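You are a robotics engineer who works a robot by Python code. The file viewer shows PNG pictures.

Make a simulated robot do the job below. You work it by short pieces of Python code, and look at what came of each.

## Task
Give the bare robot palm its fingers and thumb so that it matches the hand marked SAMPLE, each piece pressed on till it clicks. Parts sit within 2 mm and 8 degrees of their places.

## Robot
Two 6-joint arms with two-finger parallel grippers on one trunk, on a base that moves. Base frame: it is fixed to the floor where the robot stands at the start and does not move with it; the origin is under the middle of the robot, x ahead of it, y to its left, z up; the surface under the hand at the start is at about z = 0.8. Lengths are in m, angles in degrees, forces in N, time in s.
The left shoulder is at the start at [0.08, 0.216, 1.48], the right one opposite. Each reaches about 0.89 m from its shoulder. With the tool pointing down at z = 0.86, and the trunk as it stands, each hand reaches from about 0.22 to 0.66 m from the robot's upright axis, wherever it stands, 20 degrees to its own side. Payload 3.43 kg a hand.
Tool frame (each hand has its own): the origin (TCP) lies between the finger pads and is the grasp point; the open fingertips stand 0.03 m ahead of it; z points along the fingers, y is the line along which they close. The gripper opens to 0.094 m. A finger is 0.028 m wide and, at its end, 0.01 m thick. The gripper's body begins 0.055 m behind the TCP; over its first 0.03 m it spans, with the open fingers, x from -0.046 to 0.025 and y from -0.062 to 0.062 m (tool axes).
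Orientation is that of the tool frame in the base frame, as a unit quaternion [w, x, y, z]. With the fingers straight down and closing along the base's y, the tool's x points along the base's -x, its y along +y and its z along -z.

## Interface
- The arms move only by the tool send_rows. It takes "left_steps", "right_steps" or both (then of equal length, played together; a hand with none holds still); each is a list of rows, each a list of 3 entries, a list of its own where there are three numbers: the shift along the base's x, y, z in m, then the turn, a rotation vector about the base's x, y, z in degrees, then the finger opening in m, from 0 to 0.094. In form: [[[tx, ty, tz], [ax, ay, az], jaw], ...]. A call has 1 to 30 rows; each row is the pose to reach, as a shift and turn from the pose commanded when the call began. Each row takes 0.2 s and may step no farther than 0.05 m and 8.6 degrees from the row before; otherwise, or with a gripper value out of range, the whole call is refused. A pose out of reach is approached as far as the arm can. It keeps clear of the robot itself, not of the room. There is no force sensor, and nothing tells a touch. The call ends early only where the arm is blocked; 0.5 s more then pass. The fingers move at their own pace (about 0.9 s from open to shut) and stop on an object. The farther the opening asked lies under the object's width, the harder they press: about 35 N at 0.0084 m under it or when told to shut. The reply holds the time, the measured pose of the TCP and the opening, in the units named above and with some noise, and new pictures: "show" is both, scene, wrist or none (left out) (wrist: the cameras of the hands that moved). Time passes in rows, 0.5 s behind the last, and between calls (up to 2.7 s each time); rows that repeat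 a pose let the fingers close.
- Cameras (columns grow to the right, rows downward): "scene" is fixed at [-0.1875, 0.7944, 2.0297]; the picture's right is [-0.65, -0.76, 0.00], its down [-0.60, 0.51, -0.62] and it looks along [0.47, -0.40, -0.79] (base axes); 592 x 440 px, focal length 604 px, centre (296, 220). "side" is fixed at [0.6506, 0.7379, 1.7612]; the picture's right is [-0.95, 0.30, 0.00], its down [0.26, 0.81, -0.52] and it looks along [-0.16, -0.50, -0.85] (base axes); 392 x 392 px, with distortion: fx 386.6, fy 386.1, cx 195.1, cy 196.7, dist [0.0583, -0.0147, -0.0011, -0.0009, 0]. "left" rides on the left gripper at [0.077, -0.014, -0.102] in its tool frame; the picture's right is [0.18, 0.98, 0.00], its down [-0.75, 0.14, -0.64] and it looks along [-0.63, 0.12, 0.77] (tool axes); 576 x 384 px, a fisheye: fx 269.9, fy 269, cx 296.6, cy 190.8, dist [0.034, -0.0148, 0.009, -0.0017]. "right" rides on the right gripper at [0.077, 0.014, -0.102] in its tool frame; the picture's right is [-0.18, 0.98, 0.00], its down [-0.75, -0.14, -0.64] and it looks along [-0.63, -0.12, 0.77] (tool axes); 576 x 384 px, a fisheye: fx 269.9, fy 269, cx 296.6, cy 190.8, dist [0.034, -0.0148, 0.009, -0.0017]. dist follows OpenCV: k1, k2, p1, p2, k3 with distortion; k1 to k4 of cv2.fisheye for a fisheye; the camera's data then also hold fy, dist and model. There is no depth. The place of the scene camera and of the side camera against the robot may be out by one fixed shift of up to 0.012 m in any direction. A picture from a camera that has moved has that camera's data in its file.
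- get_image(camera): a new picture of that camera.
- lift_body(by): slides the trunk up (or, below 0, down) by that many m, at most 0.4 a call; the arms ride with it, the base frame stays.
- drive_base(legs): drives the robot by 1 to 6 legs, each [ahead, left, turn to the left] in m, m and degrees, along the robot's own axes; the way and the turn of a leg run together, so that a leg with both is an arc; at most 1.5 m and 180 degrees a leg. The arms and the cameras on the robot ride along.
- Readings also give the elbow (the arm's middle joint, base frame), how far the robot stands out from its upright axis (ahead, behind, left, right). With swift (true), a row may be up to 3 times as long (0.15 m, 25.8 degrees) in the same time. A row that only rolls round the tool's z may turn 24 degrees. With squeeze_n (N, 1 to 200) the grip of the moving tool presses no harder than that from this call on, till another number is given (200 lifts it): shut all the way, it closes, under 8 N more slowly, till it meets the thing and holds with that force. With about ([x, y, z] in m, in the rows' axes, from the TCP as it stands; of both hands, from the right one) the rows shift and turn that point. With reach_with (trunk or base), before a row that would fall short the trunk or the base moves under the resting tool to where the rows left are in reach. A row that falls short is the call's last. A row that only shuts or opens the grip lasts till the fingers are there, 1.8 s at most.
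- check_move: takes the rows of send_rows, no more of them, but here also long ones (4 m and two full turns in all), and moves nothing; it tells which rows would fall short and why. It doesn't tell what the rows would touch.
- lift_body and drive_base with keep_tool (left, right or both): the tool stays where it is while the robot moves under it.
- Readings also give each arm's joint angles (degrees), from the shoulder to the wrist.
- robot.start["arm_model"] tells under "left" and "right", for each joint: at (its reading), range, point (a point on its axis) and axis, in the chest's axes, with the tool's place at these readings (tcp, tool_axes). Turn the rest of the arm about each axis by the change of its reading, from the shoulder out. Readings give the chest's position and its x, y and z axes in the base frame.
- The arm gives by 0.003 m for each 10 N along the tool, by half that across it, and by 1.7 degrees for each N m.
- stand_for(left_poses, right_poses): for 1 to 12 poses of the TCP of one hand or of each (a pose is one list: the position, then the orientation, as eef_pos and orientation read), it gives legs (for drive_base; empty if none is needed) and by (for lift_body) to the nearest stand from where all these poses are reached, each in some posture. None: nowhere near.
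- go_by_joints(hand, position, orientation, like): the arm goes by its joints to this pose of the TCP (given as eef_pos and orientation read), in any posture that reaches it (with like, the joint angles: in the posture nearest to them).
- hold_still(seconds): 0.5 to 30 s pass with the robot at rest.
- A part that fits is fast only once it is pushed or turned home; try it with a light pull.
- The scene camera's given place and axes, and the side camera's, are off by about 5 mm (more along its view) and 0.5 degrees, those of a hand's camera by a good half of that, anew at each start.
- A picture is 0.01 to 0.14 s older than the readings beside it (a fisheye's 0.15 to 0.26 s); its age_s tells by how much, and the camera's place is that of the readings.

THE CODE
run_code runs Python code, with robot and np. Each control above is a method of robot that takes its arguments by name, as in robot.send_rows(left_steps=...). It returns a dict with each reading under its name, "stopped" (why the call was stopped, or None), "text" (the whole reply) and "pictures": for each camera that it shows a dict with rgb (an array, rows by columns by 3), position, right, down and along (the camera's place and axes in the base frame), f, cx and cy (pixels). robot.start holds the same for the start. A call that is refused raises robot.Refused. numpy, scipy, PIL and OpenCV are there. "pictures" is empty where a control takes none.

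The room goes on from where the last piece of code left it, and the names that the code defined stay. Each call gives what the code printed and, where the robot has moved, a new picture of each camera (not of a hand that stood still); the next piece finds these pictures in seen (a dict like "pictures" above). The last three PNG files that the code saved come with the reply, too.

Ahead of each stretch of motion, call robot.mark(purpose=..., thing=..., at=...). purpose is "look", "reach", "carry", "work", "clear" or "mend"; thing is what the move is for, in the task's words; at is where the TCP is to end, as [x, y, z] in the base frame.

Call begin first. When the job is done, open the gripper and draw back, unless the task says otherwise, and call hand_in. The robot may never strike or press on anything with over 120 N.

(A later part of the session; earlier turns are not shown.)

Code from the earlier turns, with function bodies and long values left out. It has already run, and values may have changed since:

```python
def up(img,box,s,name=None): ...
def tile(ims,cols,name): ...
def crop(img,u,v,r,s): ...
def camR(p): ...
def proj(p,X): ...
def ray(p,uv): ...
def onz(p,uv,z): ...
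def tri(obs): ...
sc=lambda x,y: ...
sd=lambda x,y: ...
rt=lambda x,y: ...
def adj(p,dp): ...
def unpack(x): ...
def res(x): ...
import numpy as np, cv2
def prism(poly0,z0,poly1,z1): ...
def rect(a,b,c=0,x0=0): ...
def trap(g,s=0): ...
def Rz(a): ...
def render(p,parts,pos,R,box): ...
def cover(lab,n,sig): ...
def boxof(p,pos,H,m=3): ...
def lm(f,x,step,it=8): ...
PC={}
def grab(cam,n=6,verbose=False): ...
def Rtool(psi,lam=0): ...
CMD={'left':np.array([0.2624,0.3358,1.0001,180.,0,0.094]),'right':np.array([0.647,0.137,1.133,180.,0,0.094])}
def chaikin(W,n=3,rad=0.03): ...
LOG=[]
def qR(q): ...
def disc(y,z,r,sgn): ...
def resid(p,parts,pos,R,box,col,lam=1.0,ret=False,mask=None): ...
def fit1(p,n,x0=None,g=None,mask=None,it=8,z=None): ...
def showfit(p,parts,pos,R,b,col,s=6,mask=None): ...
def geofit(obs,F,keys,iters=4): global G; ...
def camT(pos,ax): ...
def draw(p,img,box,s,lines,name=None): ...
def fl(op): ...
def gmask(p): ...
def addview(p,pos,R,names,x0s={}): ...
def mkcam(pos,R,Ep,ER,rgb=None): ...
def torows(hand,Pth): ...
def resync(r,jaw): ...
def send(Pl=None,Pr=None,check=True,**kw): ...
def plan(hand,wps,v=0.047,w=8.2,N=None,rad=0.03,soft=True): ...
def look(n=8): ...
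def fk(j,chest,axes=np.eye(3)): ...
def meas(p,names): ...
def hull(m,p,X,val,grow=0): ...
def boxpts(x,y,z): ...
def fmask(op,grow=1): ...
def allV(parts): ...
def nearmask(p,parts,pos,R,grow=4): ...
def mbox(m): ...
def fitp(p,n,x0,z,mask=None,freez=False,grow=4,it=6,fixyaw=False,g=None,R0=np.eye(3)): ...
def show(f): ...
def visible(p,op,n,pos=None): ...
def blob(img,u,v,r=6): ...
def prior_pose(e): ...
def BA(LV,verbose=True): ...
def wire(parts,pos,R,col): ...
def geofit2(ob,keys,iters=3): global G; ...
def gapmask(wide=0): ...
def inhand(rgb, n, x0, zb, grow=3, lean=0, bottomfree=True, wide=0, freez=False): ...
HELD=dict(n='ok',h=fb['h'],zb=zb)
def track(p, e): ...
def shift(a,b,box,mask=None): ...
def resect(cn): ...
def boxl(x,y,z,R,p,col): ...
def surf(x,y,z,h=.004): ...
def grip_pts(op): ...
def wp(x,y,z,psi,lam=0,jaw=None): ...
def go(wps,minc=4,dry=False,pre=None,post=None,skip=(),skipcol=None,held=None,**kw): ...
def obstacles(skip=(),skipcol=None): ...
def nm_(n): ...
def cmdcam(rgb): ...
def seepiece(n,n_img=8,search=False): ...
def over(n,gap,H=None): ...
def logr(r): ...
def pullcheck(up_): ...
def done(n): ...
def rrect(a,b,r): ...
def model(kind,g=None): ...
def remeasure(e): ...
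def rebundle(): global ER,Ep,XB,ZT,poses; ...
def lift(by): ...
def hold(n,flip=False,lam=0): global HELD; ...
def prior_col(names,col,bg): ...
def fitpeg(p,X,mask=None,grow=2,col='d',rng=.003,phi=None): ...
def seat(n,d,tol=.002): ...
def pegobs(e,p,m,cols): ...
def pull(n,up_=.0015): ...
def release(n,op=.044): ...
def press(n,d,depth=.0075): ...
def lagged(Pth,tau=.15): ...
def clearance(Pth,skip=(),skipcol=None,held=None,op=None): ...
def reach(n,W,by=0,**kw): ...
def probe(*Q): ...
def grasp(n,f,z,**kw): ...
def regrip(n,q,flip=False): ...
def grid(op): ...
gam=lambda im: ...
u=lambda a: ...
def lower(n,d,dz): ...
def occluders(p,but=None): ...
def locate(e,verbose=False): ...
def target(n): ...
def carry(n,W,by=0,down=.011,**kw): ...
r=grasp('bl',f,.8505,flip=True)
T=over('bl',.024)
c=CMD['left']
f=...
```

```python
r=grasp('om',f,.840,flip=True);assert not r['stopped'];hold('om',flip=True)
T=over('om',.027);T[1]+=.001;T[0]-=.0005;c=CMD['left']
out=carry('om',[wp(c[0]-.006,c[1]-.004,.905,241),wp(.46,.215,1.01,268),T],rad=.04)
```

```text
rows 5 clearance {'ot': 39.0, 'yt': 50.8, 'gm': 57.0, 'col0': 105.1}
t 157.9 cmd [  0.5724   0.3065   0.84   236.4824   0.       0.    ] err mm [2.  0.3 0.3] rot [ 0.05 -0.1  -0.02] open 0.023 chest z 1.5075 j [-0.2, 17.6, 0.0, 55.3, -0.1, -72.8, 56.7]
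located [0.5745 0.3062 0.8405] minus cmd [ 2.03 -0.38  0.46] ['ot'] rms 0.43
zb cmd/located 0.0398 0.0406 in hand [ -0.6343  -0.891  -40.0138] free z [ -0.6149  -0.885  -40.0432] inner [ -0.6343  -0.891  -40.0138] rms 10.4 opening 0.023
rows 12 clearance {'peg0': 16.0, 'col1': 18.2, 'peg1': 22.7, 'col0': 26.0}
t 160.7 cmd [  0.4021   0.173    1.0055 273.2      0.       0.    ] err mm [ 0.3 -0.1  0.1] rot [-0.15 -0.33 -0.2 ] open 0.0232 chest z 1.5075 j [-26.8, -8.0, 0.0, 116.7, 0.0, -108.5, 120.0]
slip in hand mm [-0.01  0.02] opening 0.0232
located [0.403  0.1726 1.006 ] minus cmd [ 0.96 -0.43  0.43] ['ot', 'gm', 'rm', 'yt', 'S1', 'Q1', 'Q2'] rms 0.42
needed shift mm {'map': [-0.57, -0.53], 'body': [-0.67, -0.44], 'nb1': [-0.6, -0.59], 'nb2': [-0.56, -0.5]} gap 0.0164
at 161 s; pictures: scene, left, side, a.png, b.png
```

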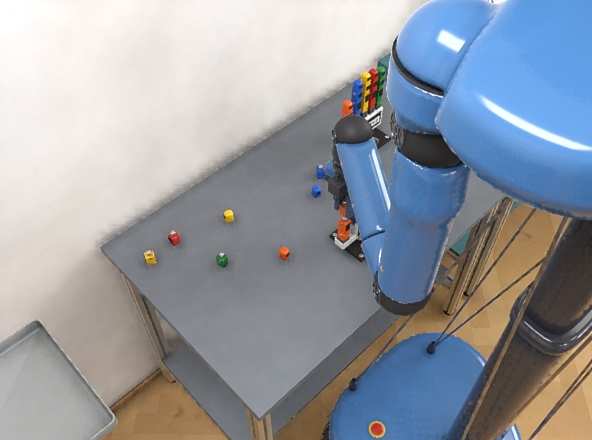

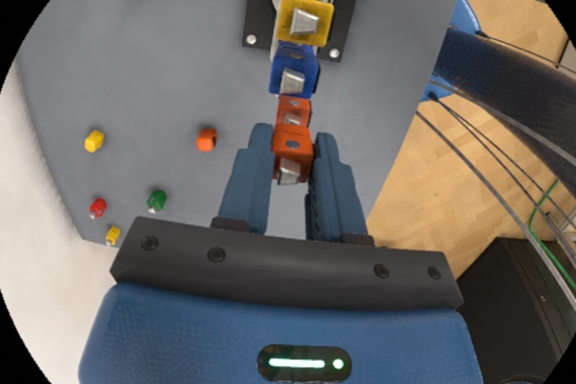

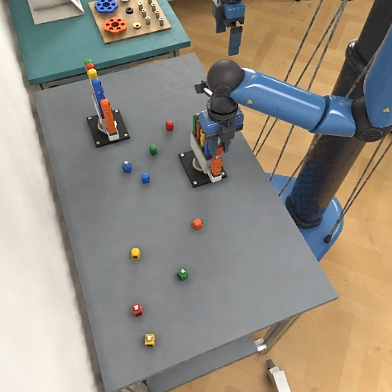

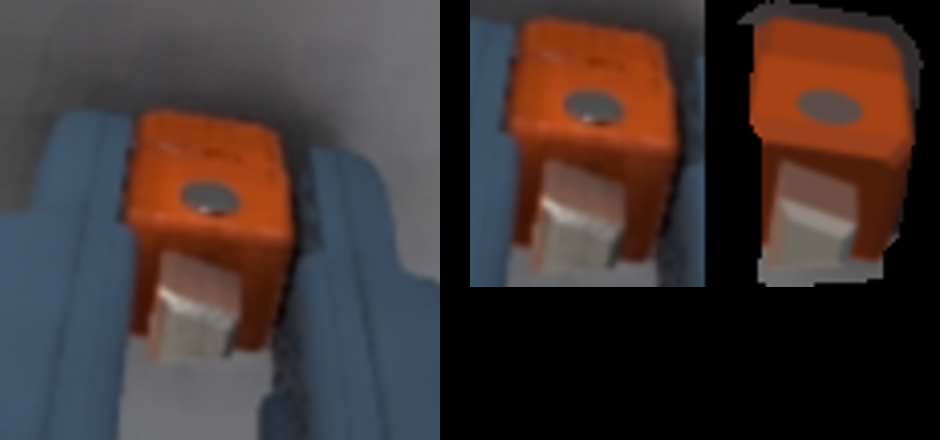

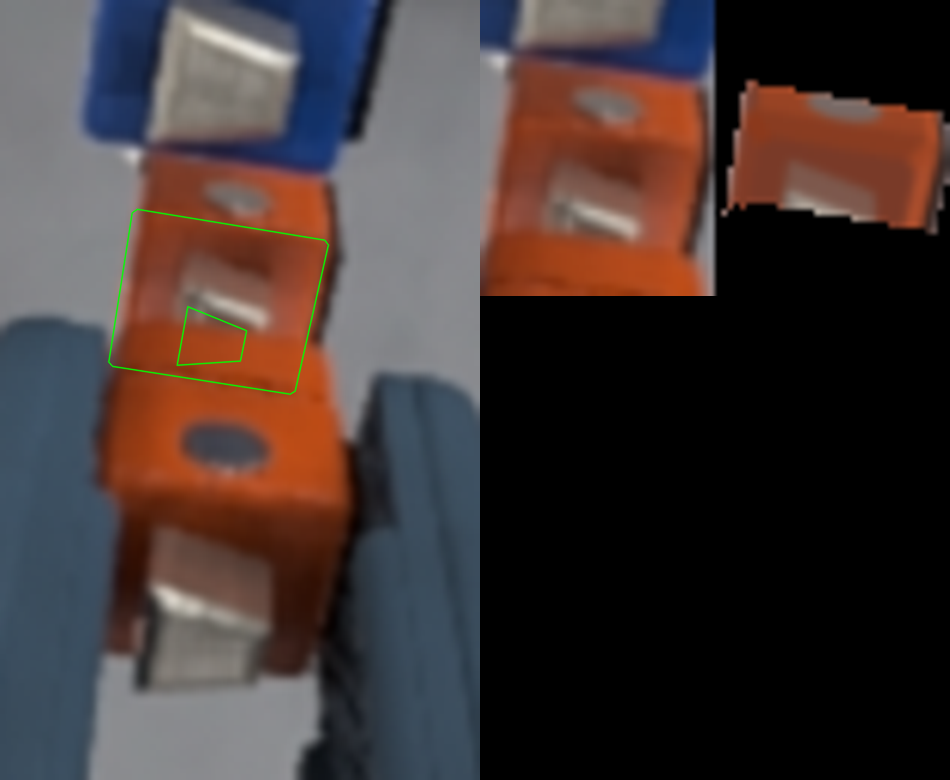

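```python
seat('om',(-.6,-.5))
```

```text
clearance {'col1': 17.7, 'peg1': 22.2, 'palm': 37.2, 'col2': 46.6}
t 162.1 cmd [  0.4015   0.1725   0.972  273.2      0.       0.    ] err mm [0.4 0.9 8.7] rot [ 0.02 -0.65 -0.12] open 0.0232 chest z 1.5081 j [-27.0, -8.6, 0.0, 112.4, -0.2, -103.5, 120.1]
located [0.4025 0.1723 0.9797] minus cmd [ 1.07 -0.2   7.66] ['ot', 'rm', 'yt', 'S1', 'Q1', 'Q2'] rms 0.84
slip in hand [-0.03  0.06] underside at [0.4036 0.1717 0.9397] expected z 0.9399 force ~ 24.1
t 163.2 cmd [  0.4015   0.1725   0.9808 273.2      0.       0.    ] err mm [ 0.8  1.1 -0.1] rot [-0.07 -0.25 -0.12] open 0.0232 chest z 1.5077 j [-27.0, -8.8, 0.0, 112.8, -0.1, -103.8, 120.1]
located [0.4024 0.1723 0.98  ] minus cmd [ 0.95 -0.14 -0.75] ['ot', 'rm', 'yt', 'S1', 'Q1', 'Q2'] rms 0.69
hand rose mm 0.32 of 1.5  picture shift below/held [-0.32 -0.23] [0.01 0.01]
fk rise 0.8 reading rise 0.0
at 163 s; pictures: scene, left, side, a.png
```

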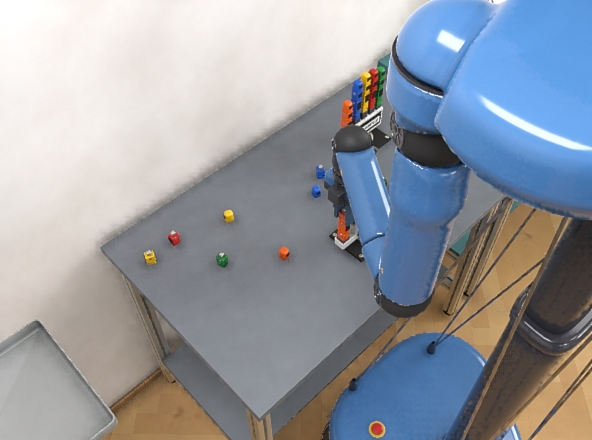

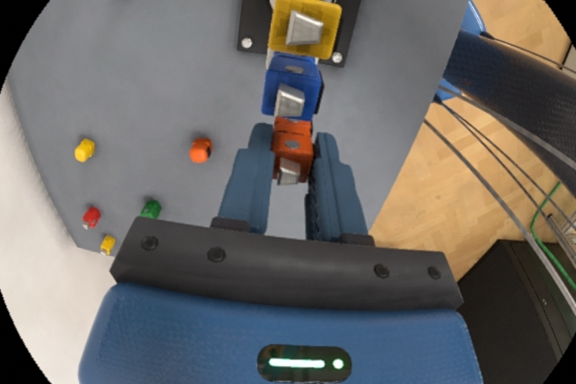

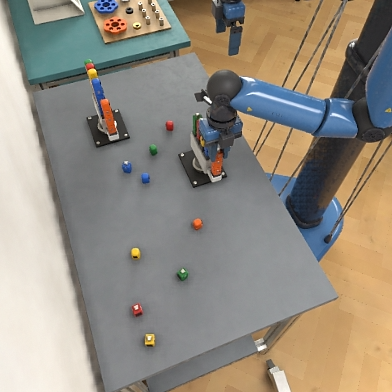

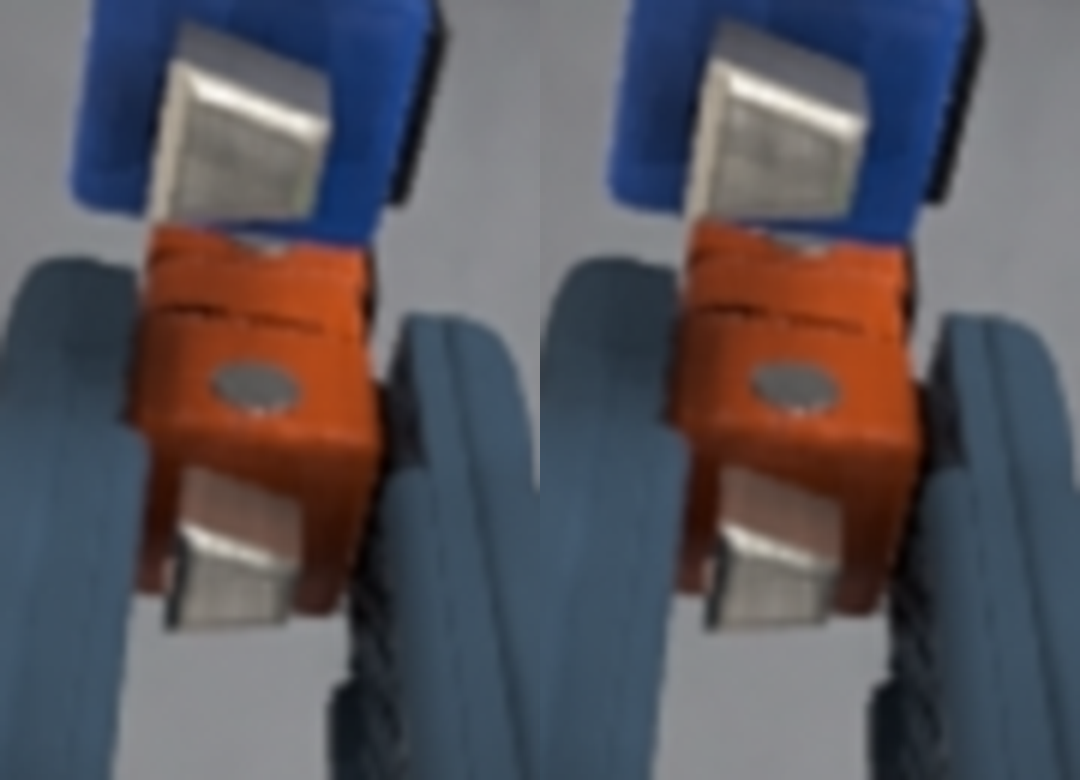

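```python
done('om');release('om');c=CMD['left']
f=reach('ot',[wp(c[0]-.002,c[1]+.045,.985,273.2),wp(.47,.265,.93,279),wp(*PC['ot'][:2],.88,280.5)],rad=.02)
```

```text
column 0 top 0.9793 [('ol', False, array([0.4037, 0.1703])), ('om', True, array([0.4036, 0.1717]))]
t 164.1 cmd [  0.4015   0.1725   0.9788 273.2      0.       0.044 ] err mm [-0.4  1.5 -0.2] rot [-0.07 -0.25 -0.12] open 0.044 chest z 1.5078 j [-27.0, -8.9, 0.0, 112.7, -0.1, -103.6, 120.1]
rows 8 clearance {'col0': 7.5, 'peg0': 15.0, 'col1': 19.0, 'peg1': 25.1}
t 166.1 cmd [  0.4935   0.2799   0.88   280.5      0.       0.044 ] err mm [-1.1 -0.3 -1.5] rot [-0.07 -0.09 -0.2 ] open 0.044 chest z 1.5083 j [-4.6, 1.3, 0.0, 84.2, 0.1, -85.5, 104.9]
ot seen at [  0.4922   0.2814 193.4408] map [  0.4935   0.2799 190.5   ] rms 8.5
at 166 s; pictures: scene, left, side, a.png
```

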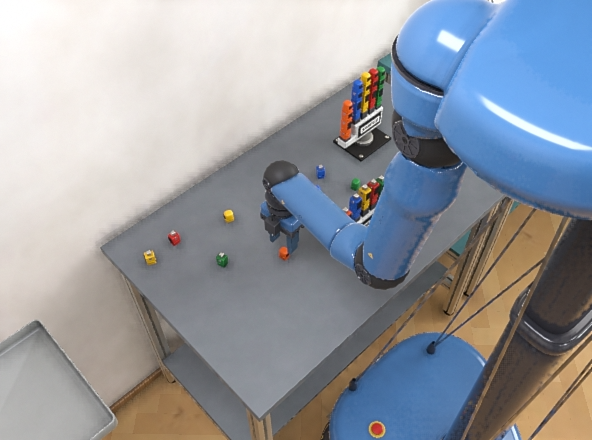

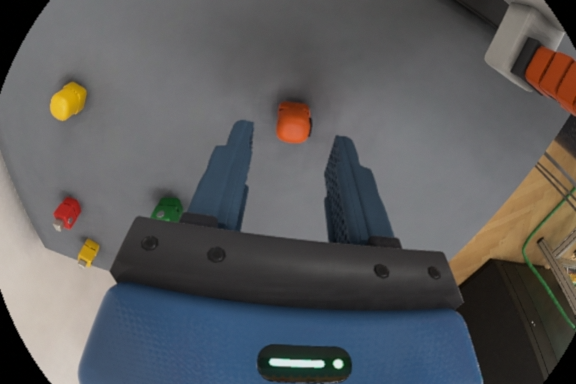

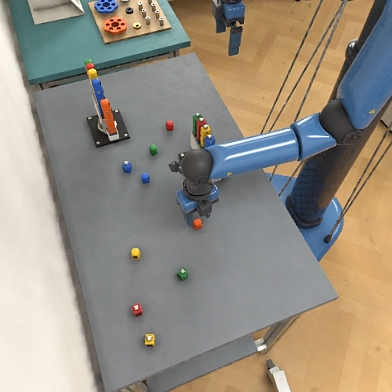

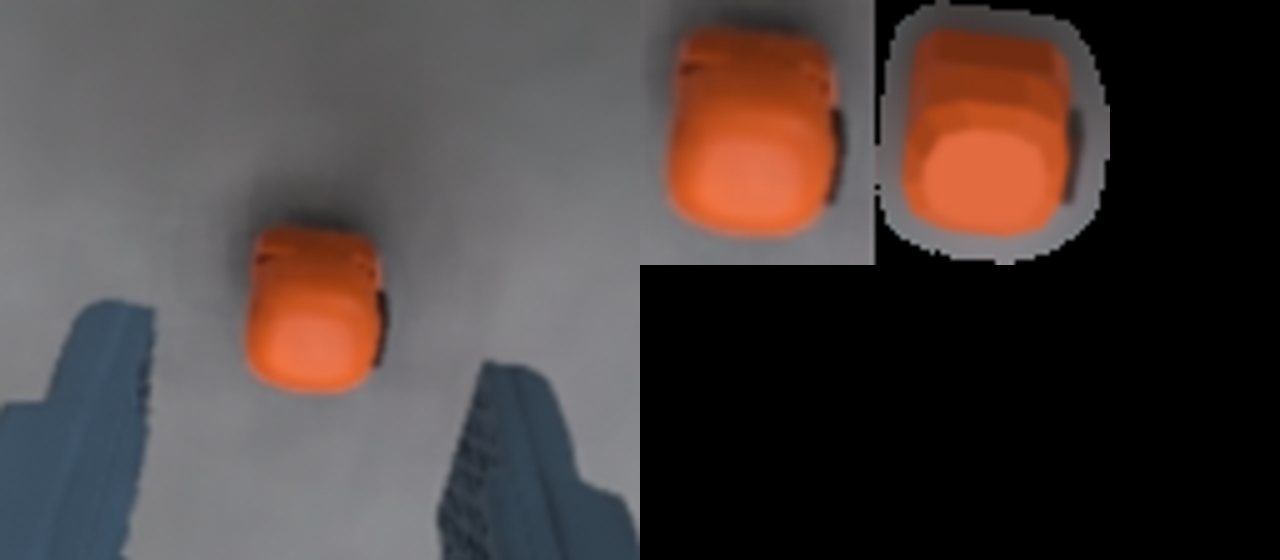

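```python
r=grasp('ot',f,.8355,flip=True);assert not r['stopped'];hold('ot',flip=True);HELD['x0']=HELD['x']
T=over('ot',.024);T[1]+=.0003;T[0]-=.001;c=CMD['left']
out=carry('ot',[wp(c[0]-.006,c[1]-.006,.91,281),wp(.43,.215,1.035,274),T],rad=.04)
```

```text
rows 5 clearance {'col0': 69.7, 'peg0': 78.6, 'gm': 83.0, 'palm': 96.3}
t 168.4 cmd [  0.4916   0.2812   0.8355 283.4408   0.       0.    ] err mm [ 0.9  1.2 -0.5] rot [ 0.02 -0.16 -0.04] open 0.0222 chest z 1.5083 j [-4.3, 3.1, 0.0, 74.0, -0.2, -77.0, 107.8]
located [0.4926 0.2823 0.8358] minus cmd [1.04 1.15 0.3 ] ['ym', 'rm'] rms 0.42
zb cmd/located 0.0353 0.036 in hand [ -1.2959  -0.9473 -35.4653] free z [ -2.4219  -1.4034 -33.6288] inner [ -1.0637  -1.266  -35.4653] rms 10.5 opening 0.0222
rows 11 clearance {'peg0': 13.0, 'col0': 23.0, 'peg1': 24.0, 'col1': 24.3}
t 170.7 cmd [  0.4015   0.1729   1.0277 273.2      0.       0.    ] err mm [-1.1 -1.   0.4] rot [ 0.09 -0.4   0.04] open 0.0222 chest z 1.5083 j [-27.4, -7.2, 0.0, 120.1, -0.2, -112.5, 120.5]
slip in hand mm [-0.68 -0.12] opening 0.0222
located [0.4017 0.1712 1.0303] minus cmd [ 0.2  -1.72  2.54] ['gm', 'rm', 'yt', 'S0', 'S1', 'Q1', 'Q2'] rms 0.7
needed shift mm {'map': [0.63, 1.29], 'body': [0.4, 1.41], 'nb1': [0.55, 1.24], 'nb2': [0.64, 1.22]} gap 0.0155
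at 171 s; pictures: scene, left, side, a.png, b.png
```

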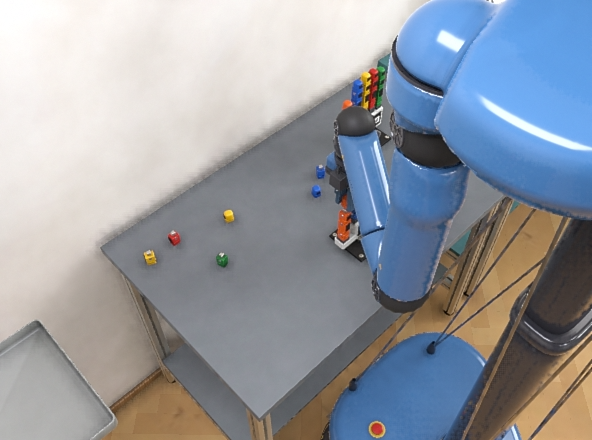

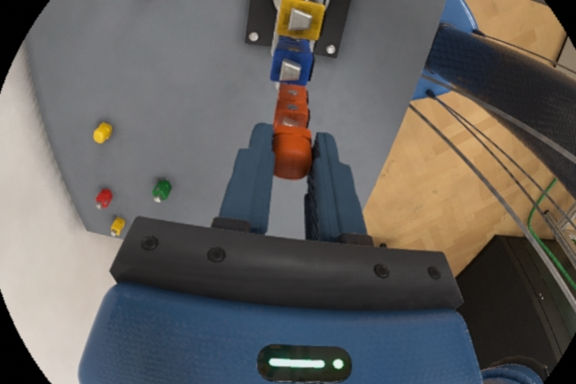

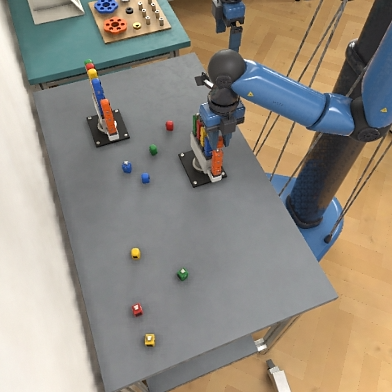

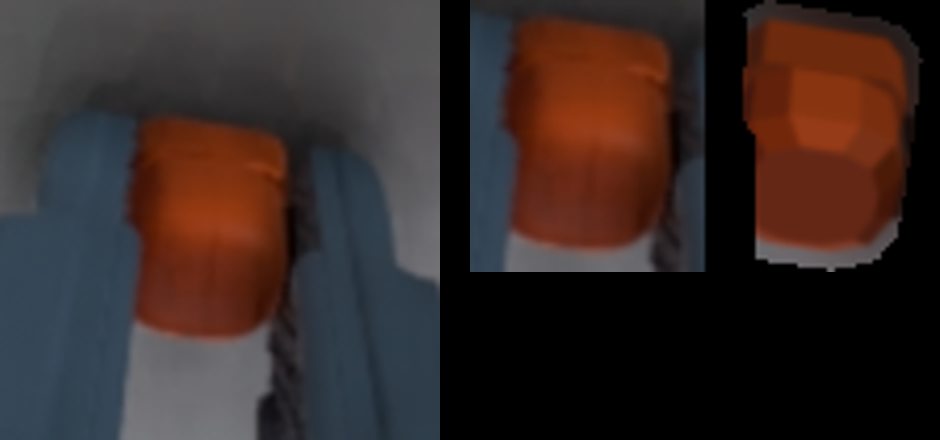

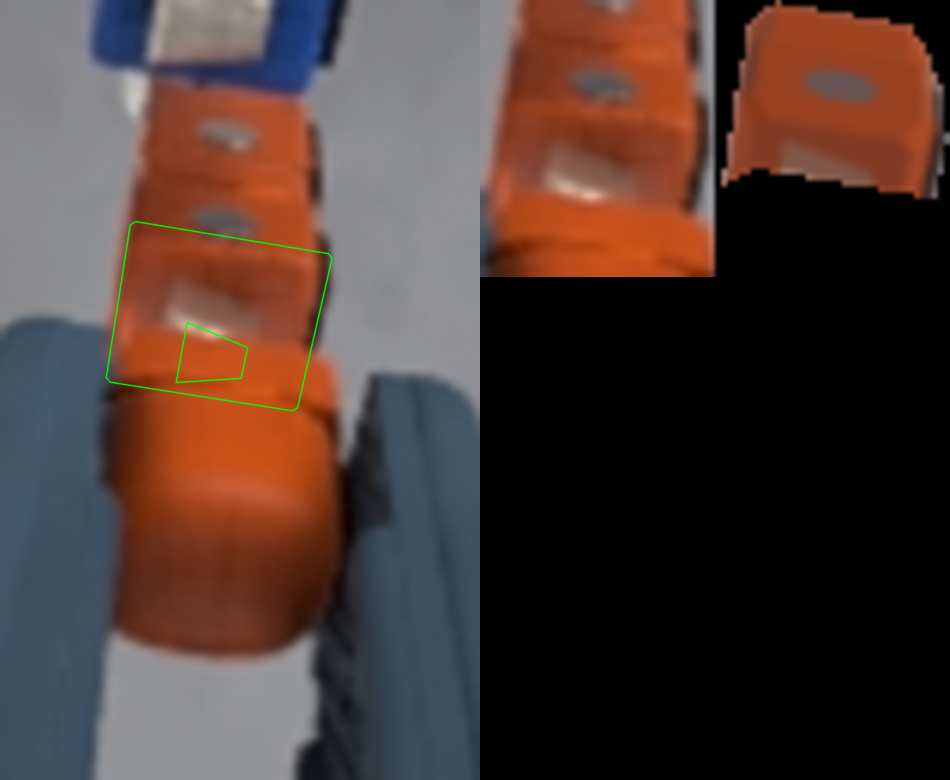

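```python
def lower(n,d,dz):
    c=CMD['left'];q=wp(c[0]+d[0]/1000,c[1]+d[1]/1000,c[2]-dz,c[3],c[4],0)
    r=send(np.array([q,q,q]));return target(n)
out=lower('ot',(.5,1.0),.006)
```

```text
t 171.5 cmd [  0.402    0.1739   1.0217 273.2      0.       0.    ] err mm [-0.8 -0.1  1.1] rot [ 0.09 -0.4   0.04] open 0.0222 chest z 1.5083 j [-27.0, -7.6, 0.0, 119.4, -0.2, -111.5, 120.2]
slip in hand mm [-0.59 -0.05] opening 0.0222
located [0.402  0.173  1.0229] minus cmd [ 0.04 -0.97  1.15] ['gm', 'rm', 'yt', 'S1', 'Q1', 'Q2'] rms 0.51
needed shift mm {'map': [0.3, -0.45], 'body': [0.05, -0.16], 'nb1': [0.32, -0.49], 'nb2': [0.25, -0.45]} gap 0.0082
at 172 s; pictures: scene, left, side, b.png
```

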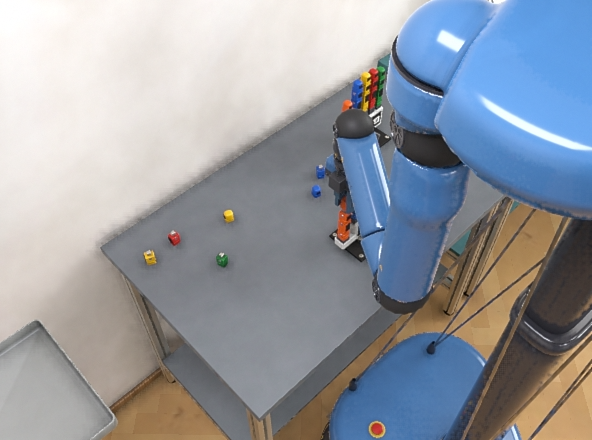

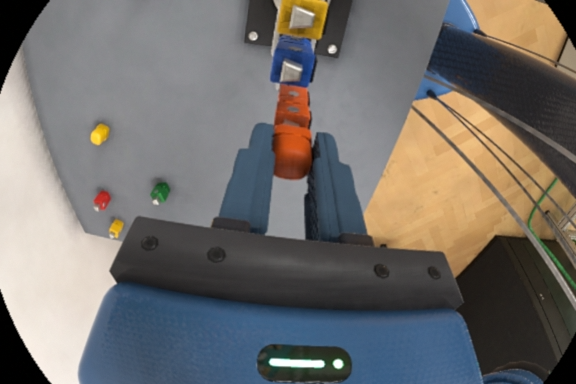

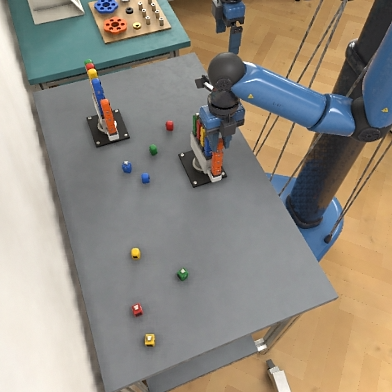

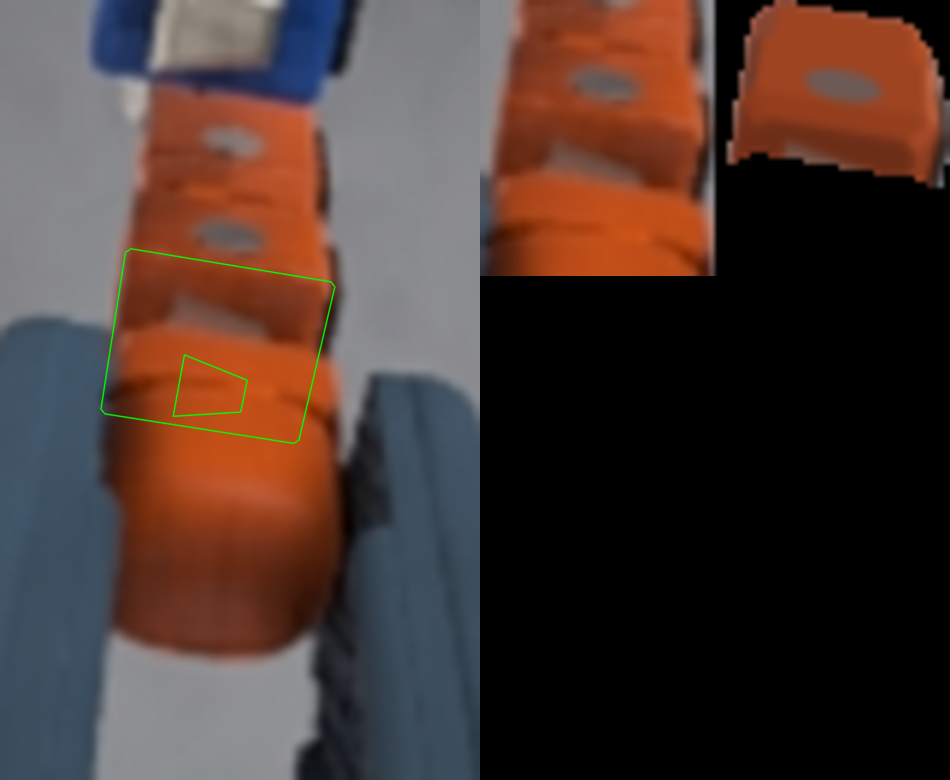

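```python
seat('ot',(.2,-.3))
```

```text
clearance {'col1': 18.8, 'peg1': 23.3, 'col2': 47.7, 'peg2': 52.2}
t 172.8 cmd [  0.4022   0.1736   0.9965 273.2      0.       0.    ] err mm [ 0.3 -0.2  8.1] rot [ 0.02 -0.81 -0.04] open 0.0222 chest z 1.5099 j [-27.0, -8.1, 0.0, 116.6, -0.4, -108.0, 120.1]
located [0.4025 0.1731 1.0058] minus cmd [ 0.39 -0.5   9.33] ['gm', 'rm', 'yt', 'S1', 'Q1', 'Q2'] rms 0.67
slip in hand [-0.7 -0. ] underside at [0.4038 0.172  0.9704] expected z 0.9697 force ~ 27.3
t 173.8 cmd [  0.4022   0.1736   1.0062 273.2      0.       0.    ] err mm [ 0.6  1.2 -0.1] rot [-0.07 -0.41  0.04] open 0.0222 chest z 1.5072 j [-26.8, -8.2, 0.0, 117.0, -0.2, -108.4, 120.0]
located [0.4029 0.1734 1.006 ] minus cmd [ 0.72 -0.25 -0.2 ] ['gm', 'rm', 'yt', 'S1', 'Q1', 'Q2'] rms 0.48
hand rose mm 0.15 of 1.5  picture shift below/held [ 0.18 -0.07] [0.01 0.02]
fk rise -1.0 reading rise 1.5
at 174 s; pictures: scene, left, side, a.png
```

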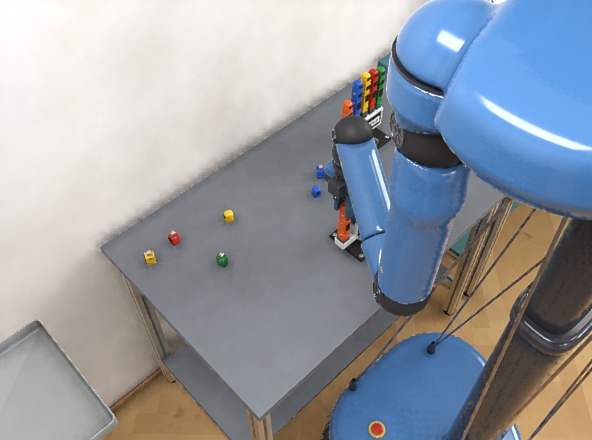

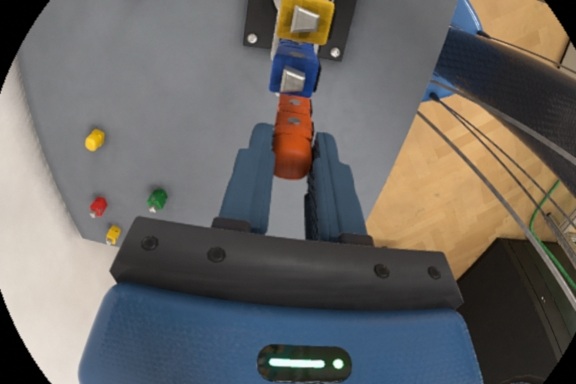

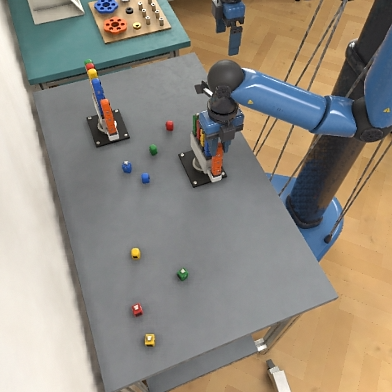

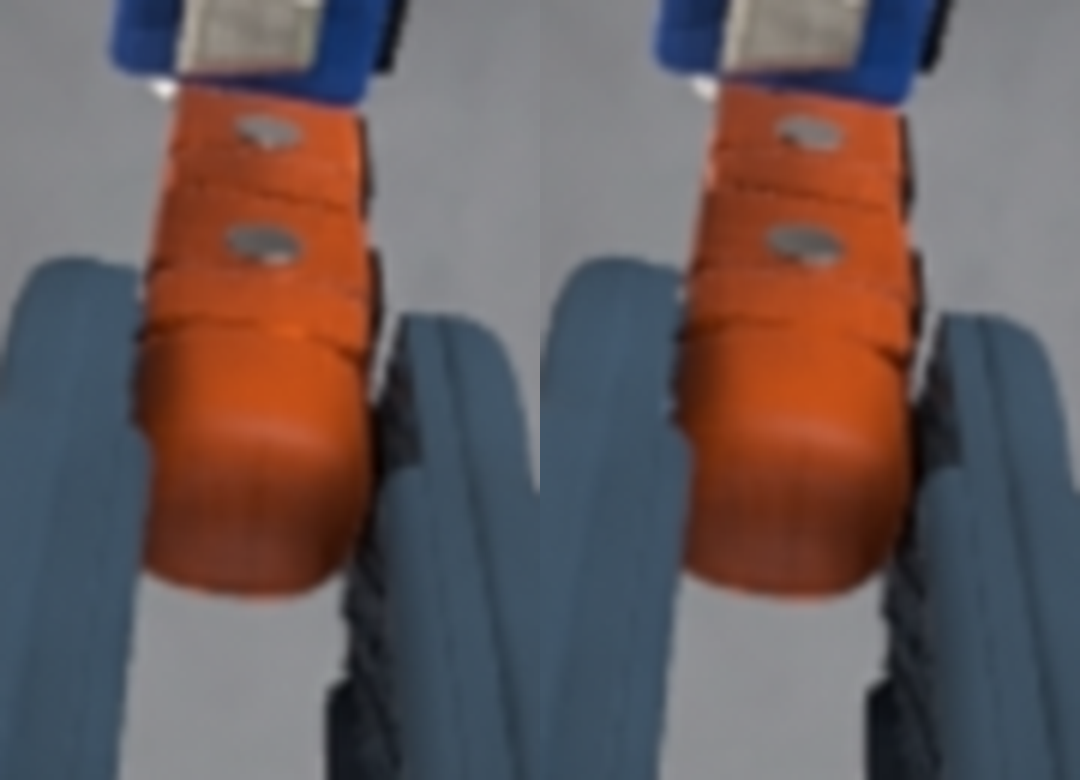

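```python
def more(d):
    c=CMD['left'].copy();c[2]+=d;r=send(np.array([c,c,c]));pullcheck(d)
    print('reading rise',round((LOG[-1]['pos'][2]-HELD['press']['pos'][2])*1000,1),'given cam rise',round((LOG[-1]['img']['position'][2]-HELD['press']['img']['position'][2])*1000,1))
more(.0007)
print(shift(HELD['press']['img']['rgb'],LOG[-1]['img']['rgb'],(272,55,312,92)))
```

```text
t 174.5 cmd [  0.4022   0.1736   1.0069 273.2      0.       0.    ] err mm [ 0.6  1.2 -0.8] rot [-0.15 -0.49  0.04] open 0.0222 chest z 1.5073 j [-26.8, -8.2, 0.0, 116.9, -0.2, -108.3, 120.0]
located [0.4029 0.1734 1.0059] minus cmd [ 0.74 -0.25 -0.98] ['gm', 'rm', 'yt', 'S1', 'Q1', 'Q2'] rms 0.48
hand rose mm 0.07 of 0.7  picture shift below/held [ 0.22 -0.04] [0.   0.02]
reading rise 1.5 given cam rise -1.5
[ 0.8376 -0.2258]
at 175 s; pictures: scene, side, a.png
```

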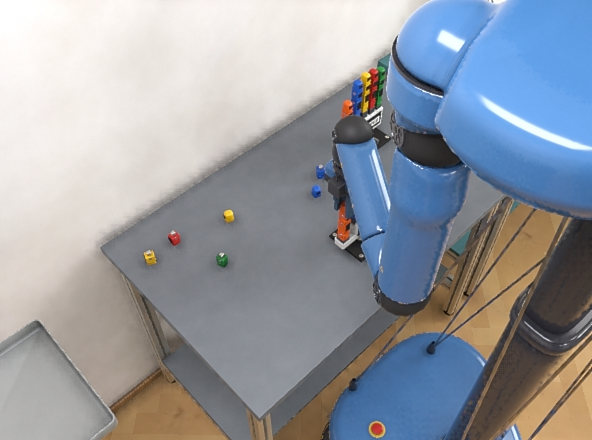

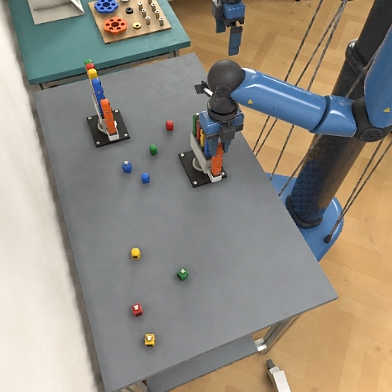

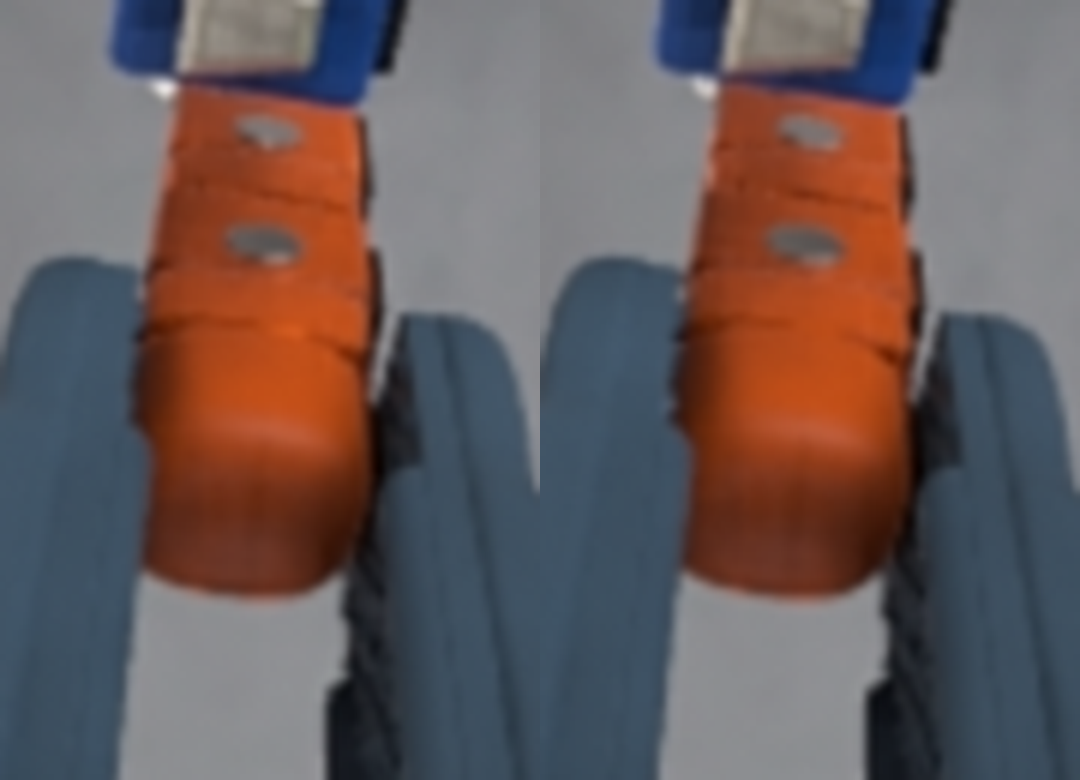

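```python
_release=release
def release(n,op=.044):
    pe=LOG[-1];r=_release(n,op);look(8);pos,R=locate(LOG[-1]);off=pos[2]-CMD['left'][2]
    print('free offset',np.round((pos-CMD['left'][:3])*1000,2),list(LOG[-1]['ms']),'-> the pull was mm',round((pe['cmd'][2]+off-pe['P'][0][2])*1000,2));return r
def hoverxy(n,psi,lam): return PC[n][:2]+.02*np.sin(np.radians(lam))*np.array([np.cos(np.radians(psi)),np.sin(np.radians(psi))])
done('ot');release('ot');c=CMD['left']
f=reach('gm',[wp(c[0]-.002,c[1]+.045,1.008,273.2),wp(.47,.30,.97,282,2),wp(.56,.397,.912,289,5),wp(*hoverxy('gm',290.8,5),.885,290.8,5)],rad=.02)
```

```text
column 0 top 0.9964 [('ol', False, array([0.4037, 0.1703])), ('om', True, array([0.4036, 0.1717])), ('ot', True, array([0.4038, 0.172 ]))]
t 175.4 cmd [  0.4022   0.1736   1.0042 273.2      0.       0.044 ] err mm [1.6 1.1 0.1] rot [-0.07 -0.41  0.04] open 0.0444 chest z 1.5072 j [-26.9, -8.2, 0.0, 116.6, -0.2, -107.9, 120.0]
free offset [ 1.04 -0.28 -0.16] ['gm', 'rm', 'yt', 'S1'] -> the pull was mm 0.82
rows 10 clearance {'col0': 8.3, 'col1': 20.4, 'peg1': 26.7, 'col2': 49.3}
t 177.8 cmd [  0.5747   0.4058   0.885  290.8      5.       0.044 ] err mm [ 1.5  0.7 -0.7] rot [ 0.06 -0.16 -0.1 ] open 0.0444 chest z 1.5073 j [10.4, 17.5, 0.0, 63.9, -4.9, -82.2, 101.1]
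gm seen at [ 0.5736  0.4068 21.4412] map [ 0.5741  0.4074 20.8012] rms 9.2
at 178 s; pictures: scene, left, side, a.png
```

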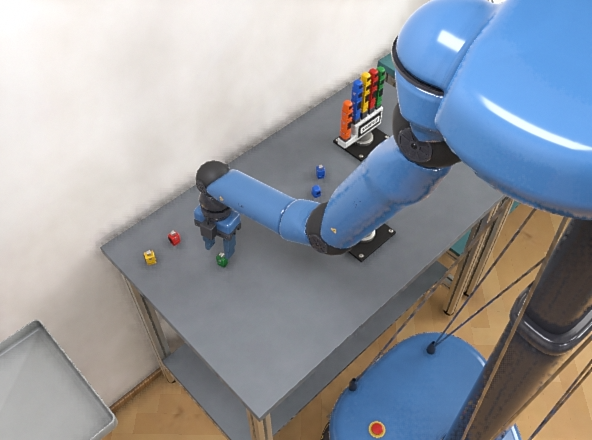

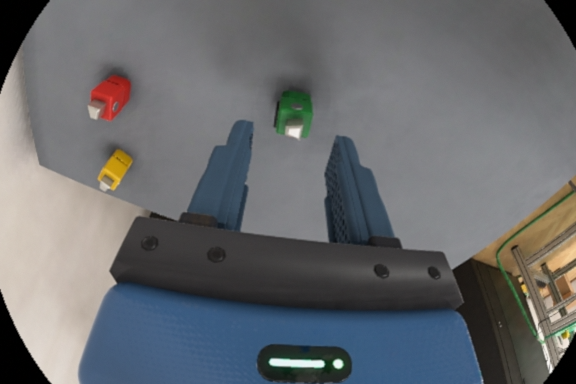

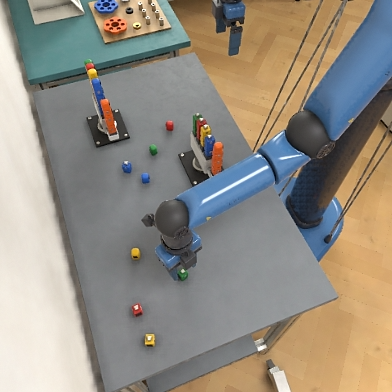

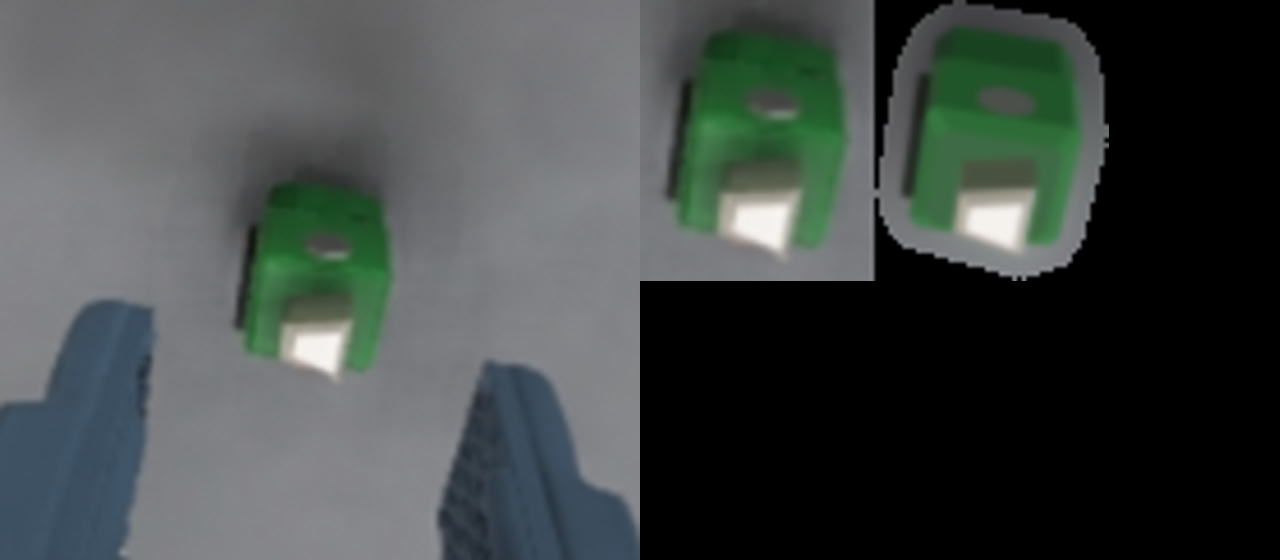

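```python
def carry(n,W,by=0,down=.011,**kw):
    T=np.array(W[-1],float);T2=T-[0,0,down,0,0,0]
    robot.mark(purpose='carry',thing=nm_(n),at=[float(x) for x in T2[:3]])
    if by:lift(by)
    Pth=np.vstack([plan('left',W,soft=False,**kw),[T2,T2,T2]]);cl=clearance(Pth,held=HELD);print('rows',len(Pth),'clearance',cl)
    if min(cl.values())<3.5: raise RuntimeError('too close')
    r=send(Pth)
    if not r['stopped']: return target(n)
_pull=pull
def pull(n,up_=.0016):
    HELD['off']=.5*HELD['off']+.5*-.0002;return _pull(n,up_)
r=grasp('gm',f,.8415,lam=5);assert not r['stopped'];hold('gm',lam=5)
T=over('gm',.023);T[1]+=.0005;T[0]-=.0005;c=CMD['left']
out=carry('gm',[wp(c[0]-.003,c[1]-.012,.895,278,5),wp(.53,.17,1.01,160,5),wp(.47,.055,1.047,98,5),T],rad=.04,w=8.5)
```

```text
rows 5 clearance {'rm': 87.4, 'yt': 95.5, 'ym': 114.0}
t 179.9 cmd [  0.5748   0.4054   0.8415 291.4412   5.       0.    ] err mm [-0.5  1.   0.7] rot [-0.03 -0.12 -0.16] open 0.0227 chest z 1.5073 j [10.2, 20.8, 0.0, 50.6, -5.1, -72.4, 102.6]
located [0.5748 0.4054 0.8412] minus cmd [-0.04 -0.07 -0.32] ['ym', 'rm'] rms 0.43
zb cmd/located 0.0413 0.0413 in hand [  1.9038   0.5968 -41.2813] free z [  2.686    0.7109 -42.1903] inner [  1.8814   0.6105 -41.2813] rms 9.4 opening 0.0227
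rows 29 clearance {'peg4': 12.0, 'peg3': 13.7, 'col3': 15.5, 'col4': 22.0}
t 185.8 cmd [ 0.4155  0.0467  1.0367 93.2     5.      0.    ] err mm [ 0.3  0.  -2.5] rot [-0.11  0.22 -0.05] open 0.0227 chest z 1.5073 j [-40.9, 4.5, 0.0, 108.5, 4.1, -109.6, -44.4]
slip in hand mm [0.05 0.36] opening 0.0227
located [0.4165 0.0471 1.0353] minus cmd [ 1.    0.43 -1.44] ['gt', 'bm', 'bt', 'S2', 'Q2', 'Q3'] rms 0.32
needed shift mm {'map': [-0.38, -0.81], 'body': [-0.61, -0.18], 'nb2': [-0.47, -0.88], 'nb3': [-0.23, -0.77]} gap 0.0106
at 186 s; pictures: scene, left, side, a.png, b.png
```

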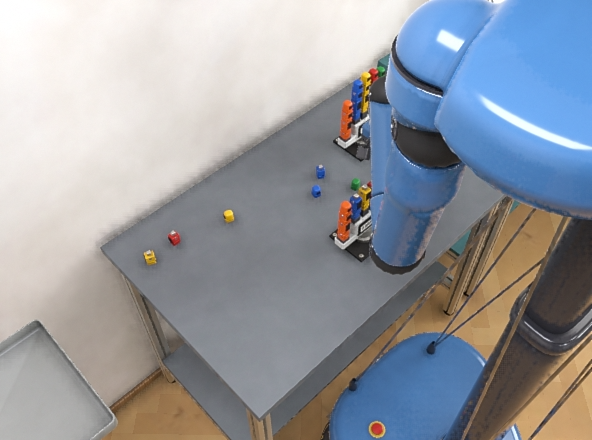

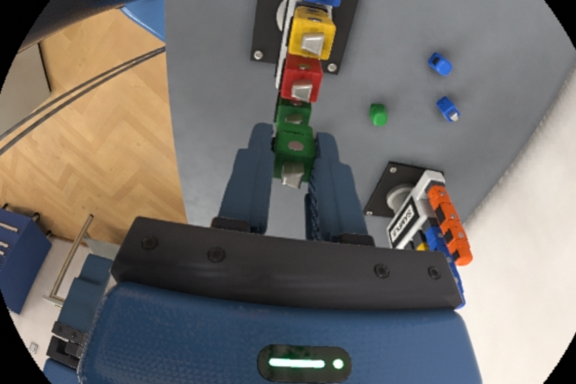

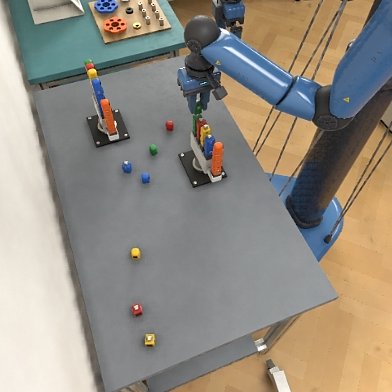

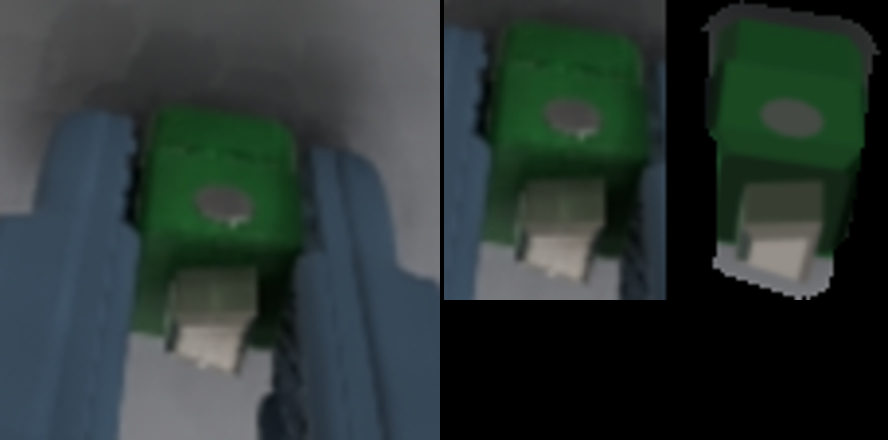

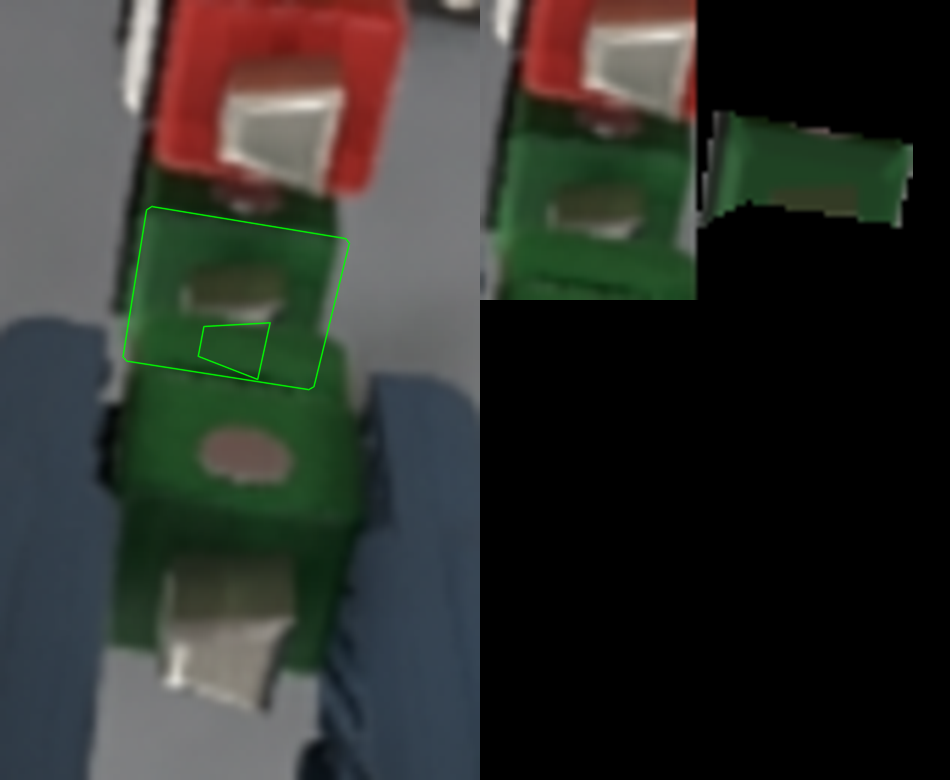

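```python
r=seat('gm',(-.4,-.7))
print(CMD['left'])
```

```text
clearance {'col3': 6.3, 'peg3': 10.8, 'col2': 34.5, 'peg2': 38.3}
t 187.2 cmd [ 0.4151  0.0457  1.0091 93.2     5.      0.    ] err mm [1.3 0.8 6.1] rot [ 0.22 -0.1  -0.03] open 0.0227 chest z 1.5085 j [-41.2, 3.9, 0.0, 105.5, 3.6, -106.0, -44.5]
located [0.4155 0.0467 1.0154] minus cmd [0.4  1.06 6.34] ['gt', 'bm', 'bt', 'S2', 'Q2', 'Q3'] rms 0.49
slip in hand [0.07 0.34] underside at [0.4163 0.0449 0.9741] expected z 0.9738 force ~ 25.9
t 188.3 cmd [ 0.415   0.0461  1.0178 93.2     5.      0.    ] err mm [ 1.5  0.5 -2.6] rot [-0.03  0.13 -0.12] open 0.0227 chest z 1.5073 j [-41.3, 3.6, 0.0, 106.0, 3.6, -106.3, -44.5]
located [0.4155 0.0469 1.0156] minus cmd [ 0.44  0.81 -2.25] ['gt', 'bm', 'bt', 'S2', 'Q2', 'Q3'] rms 0.47
hand rose mm 0.17 of 1.6  picture shift below/held [0.   0.06] [0.01 0.  ]
fk rise -0.5 reading rise 0.0
[ 0.415   0.0461  1.0178 93.2     5.      0.    ]
at 188 s; pictures: scene, left, side, a.png
```

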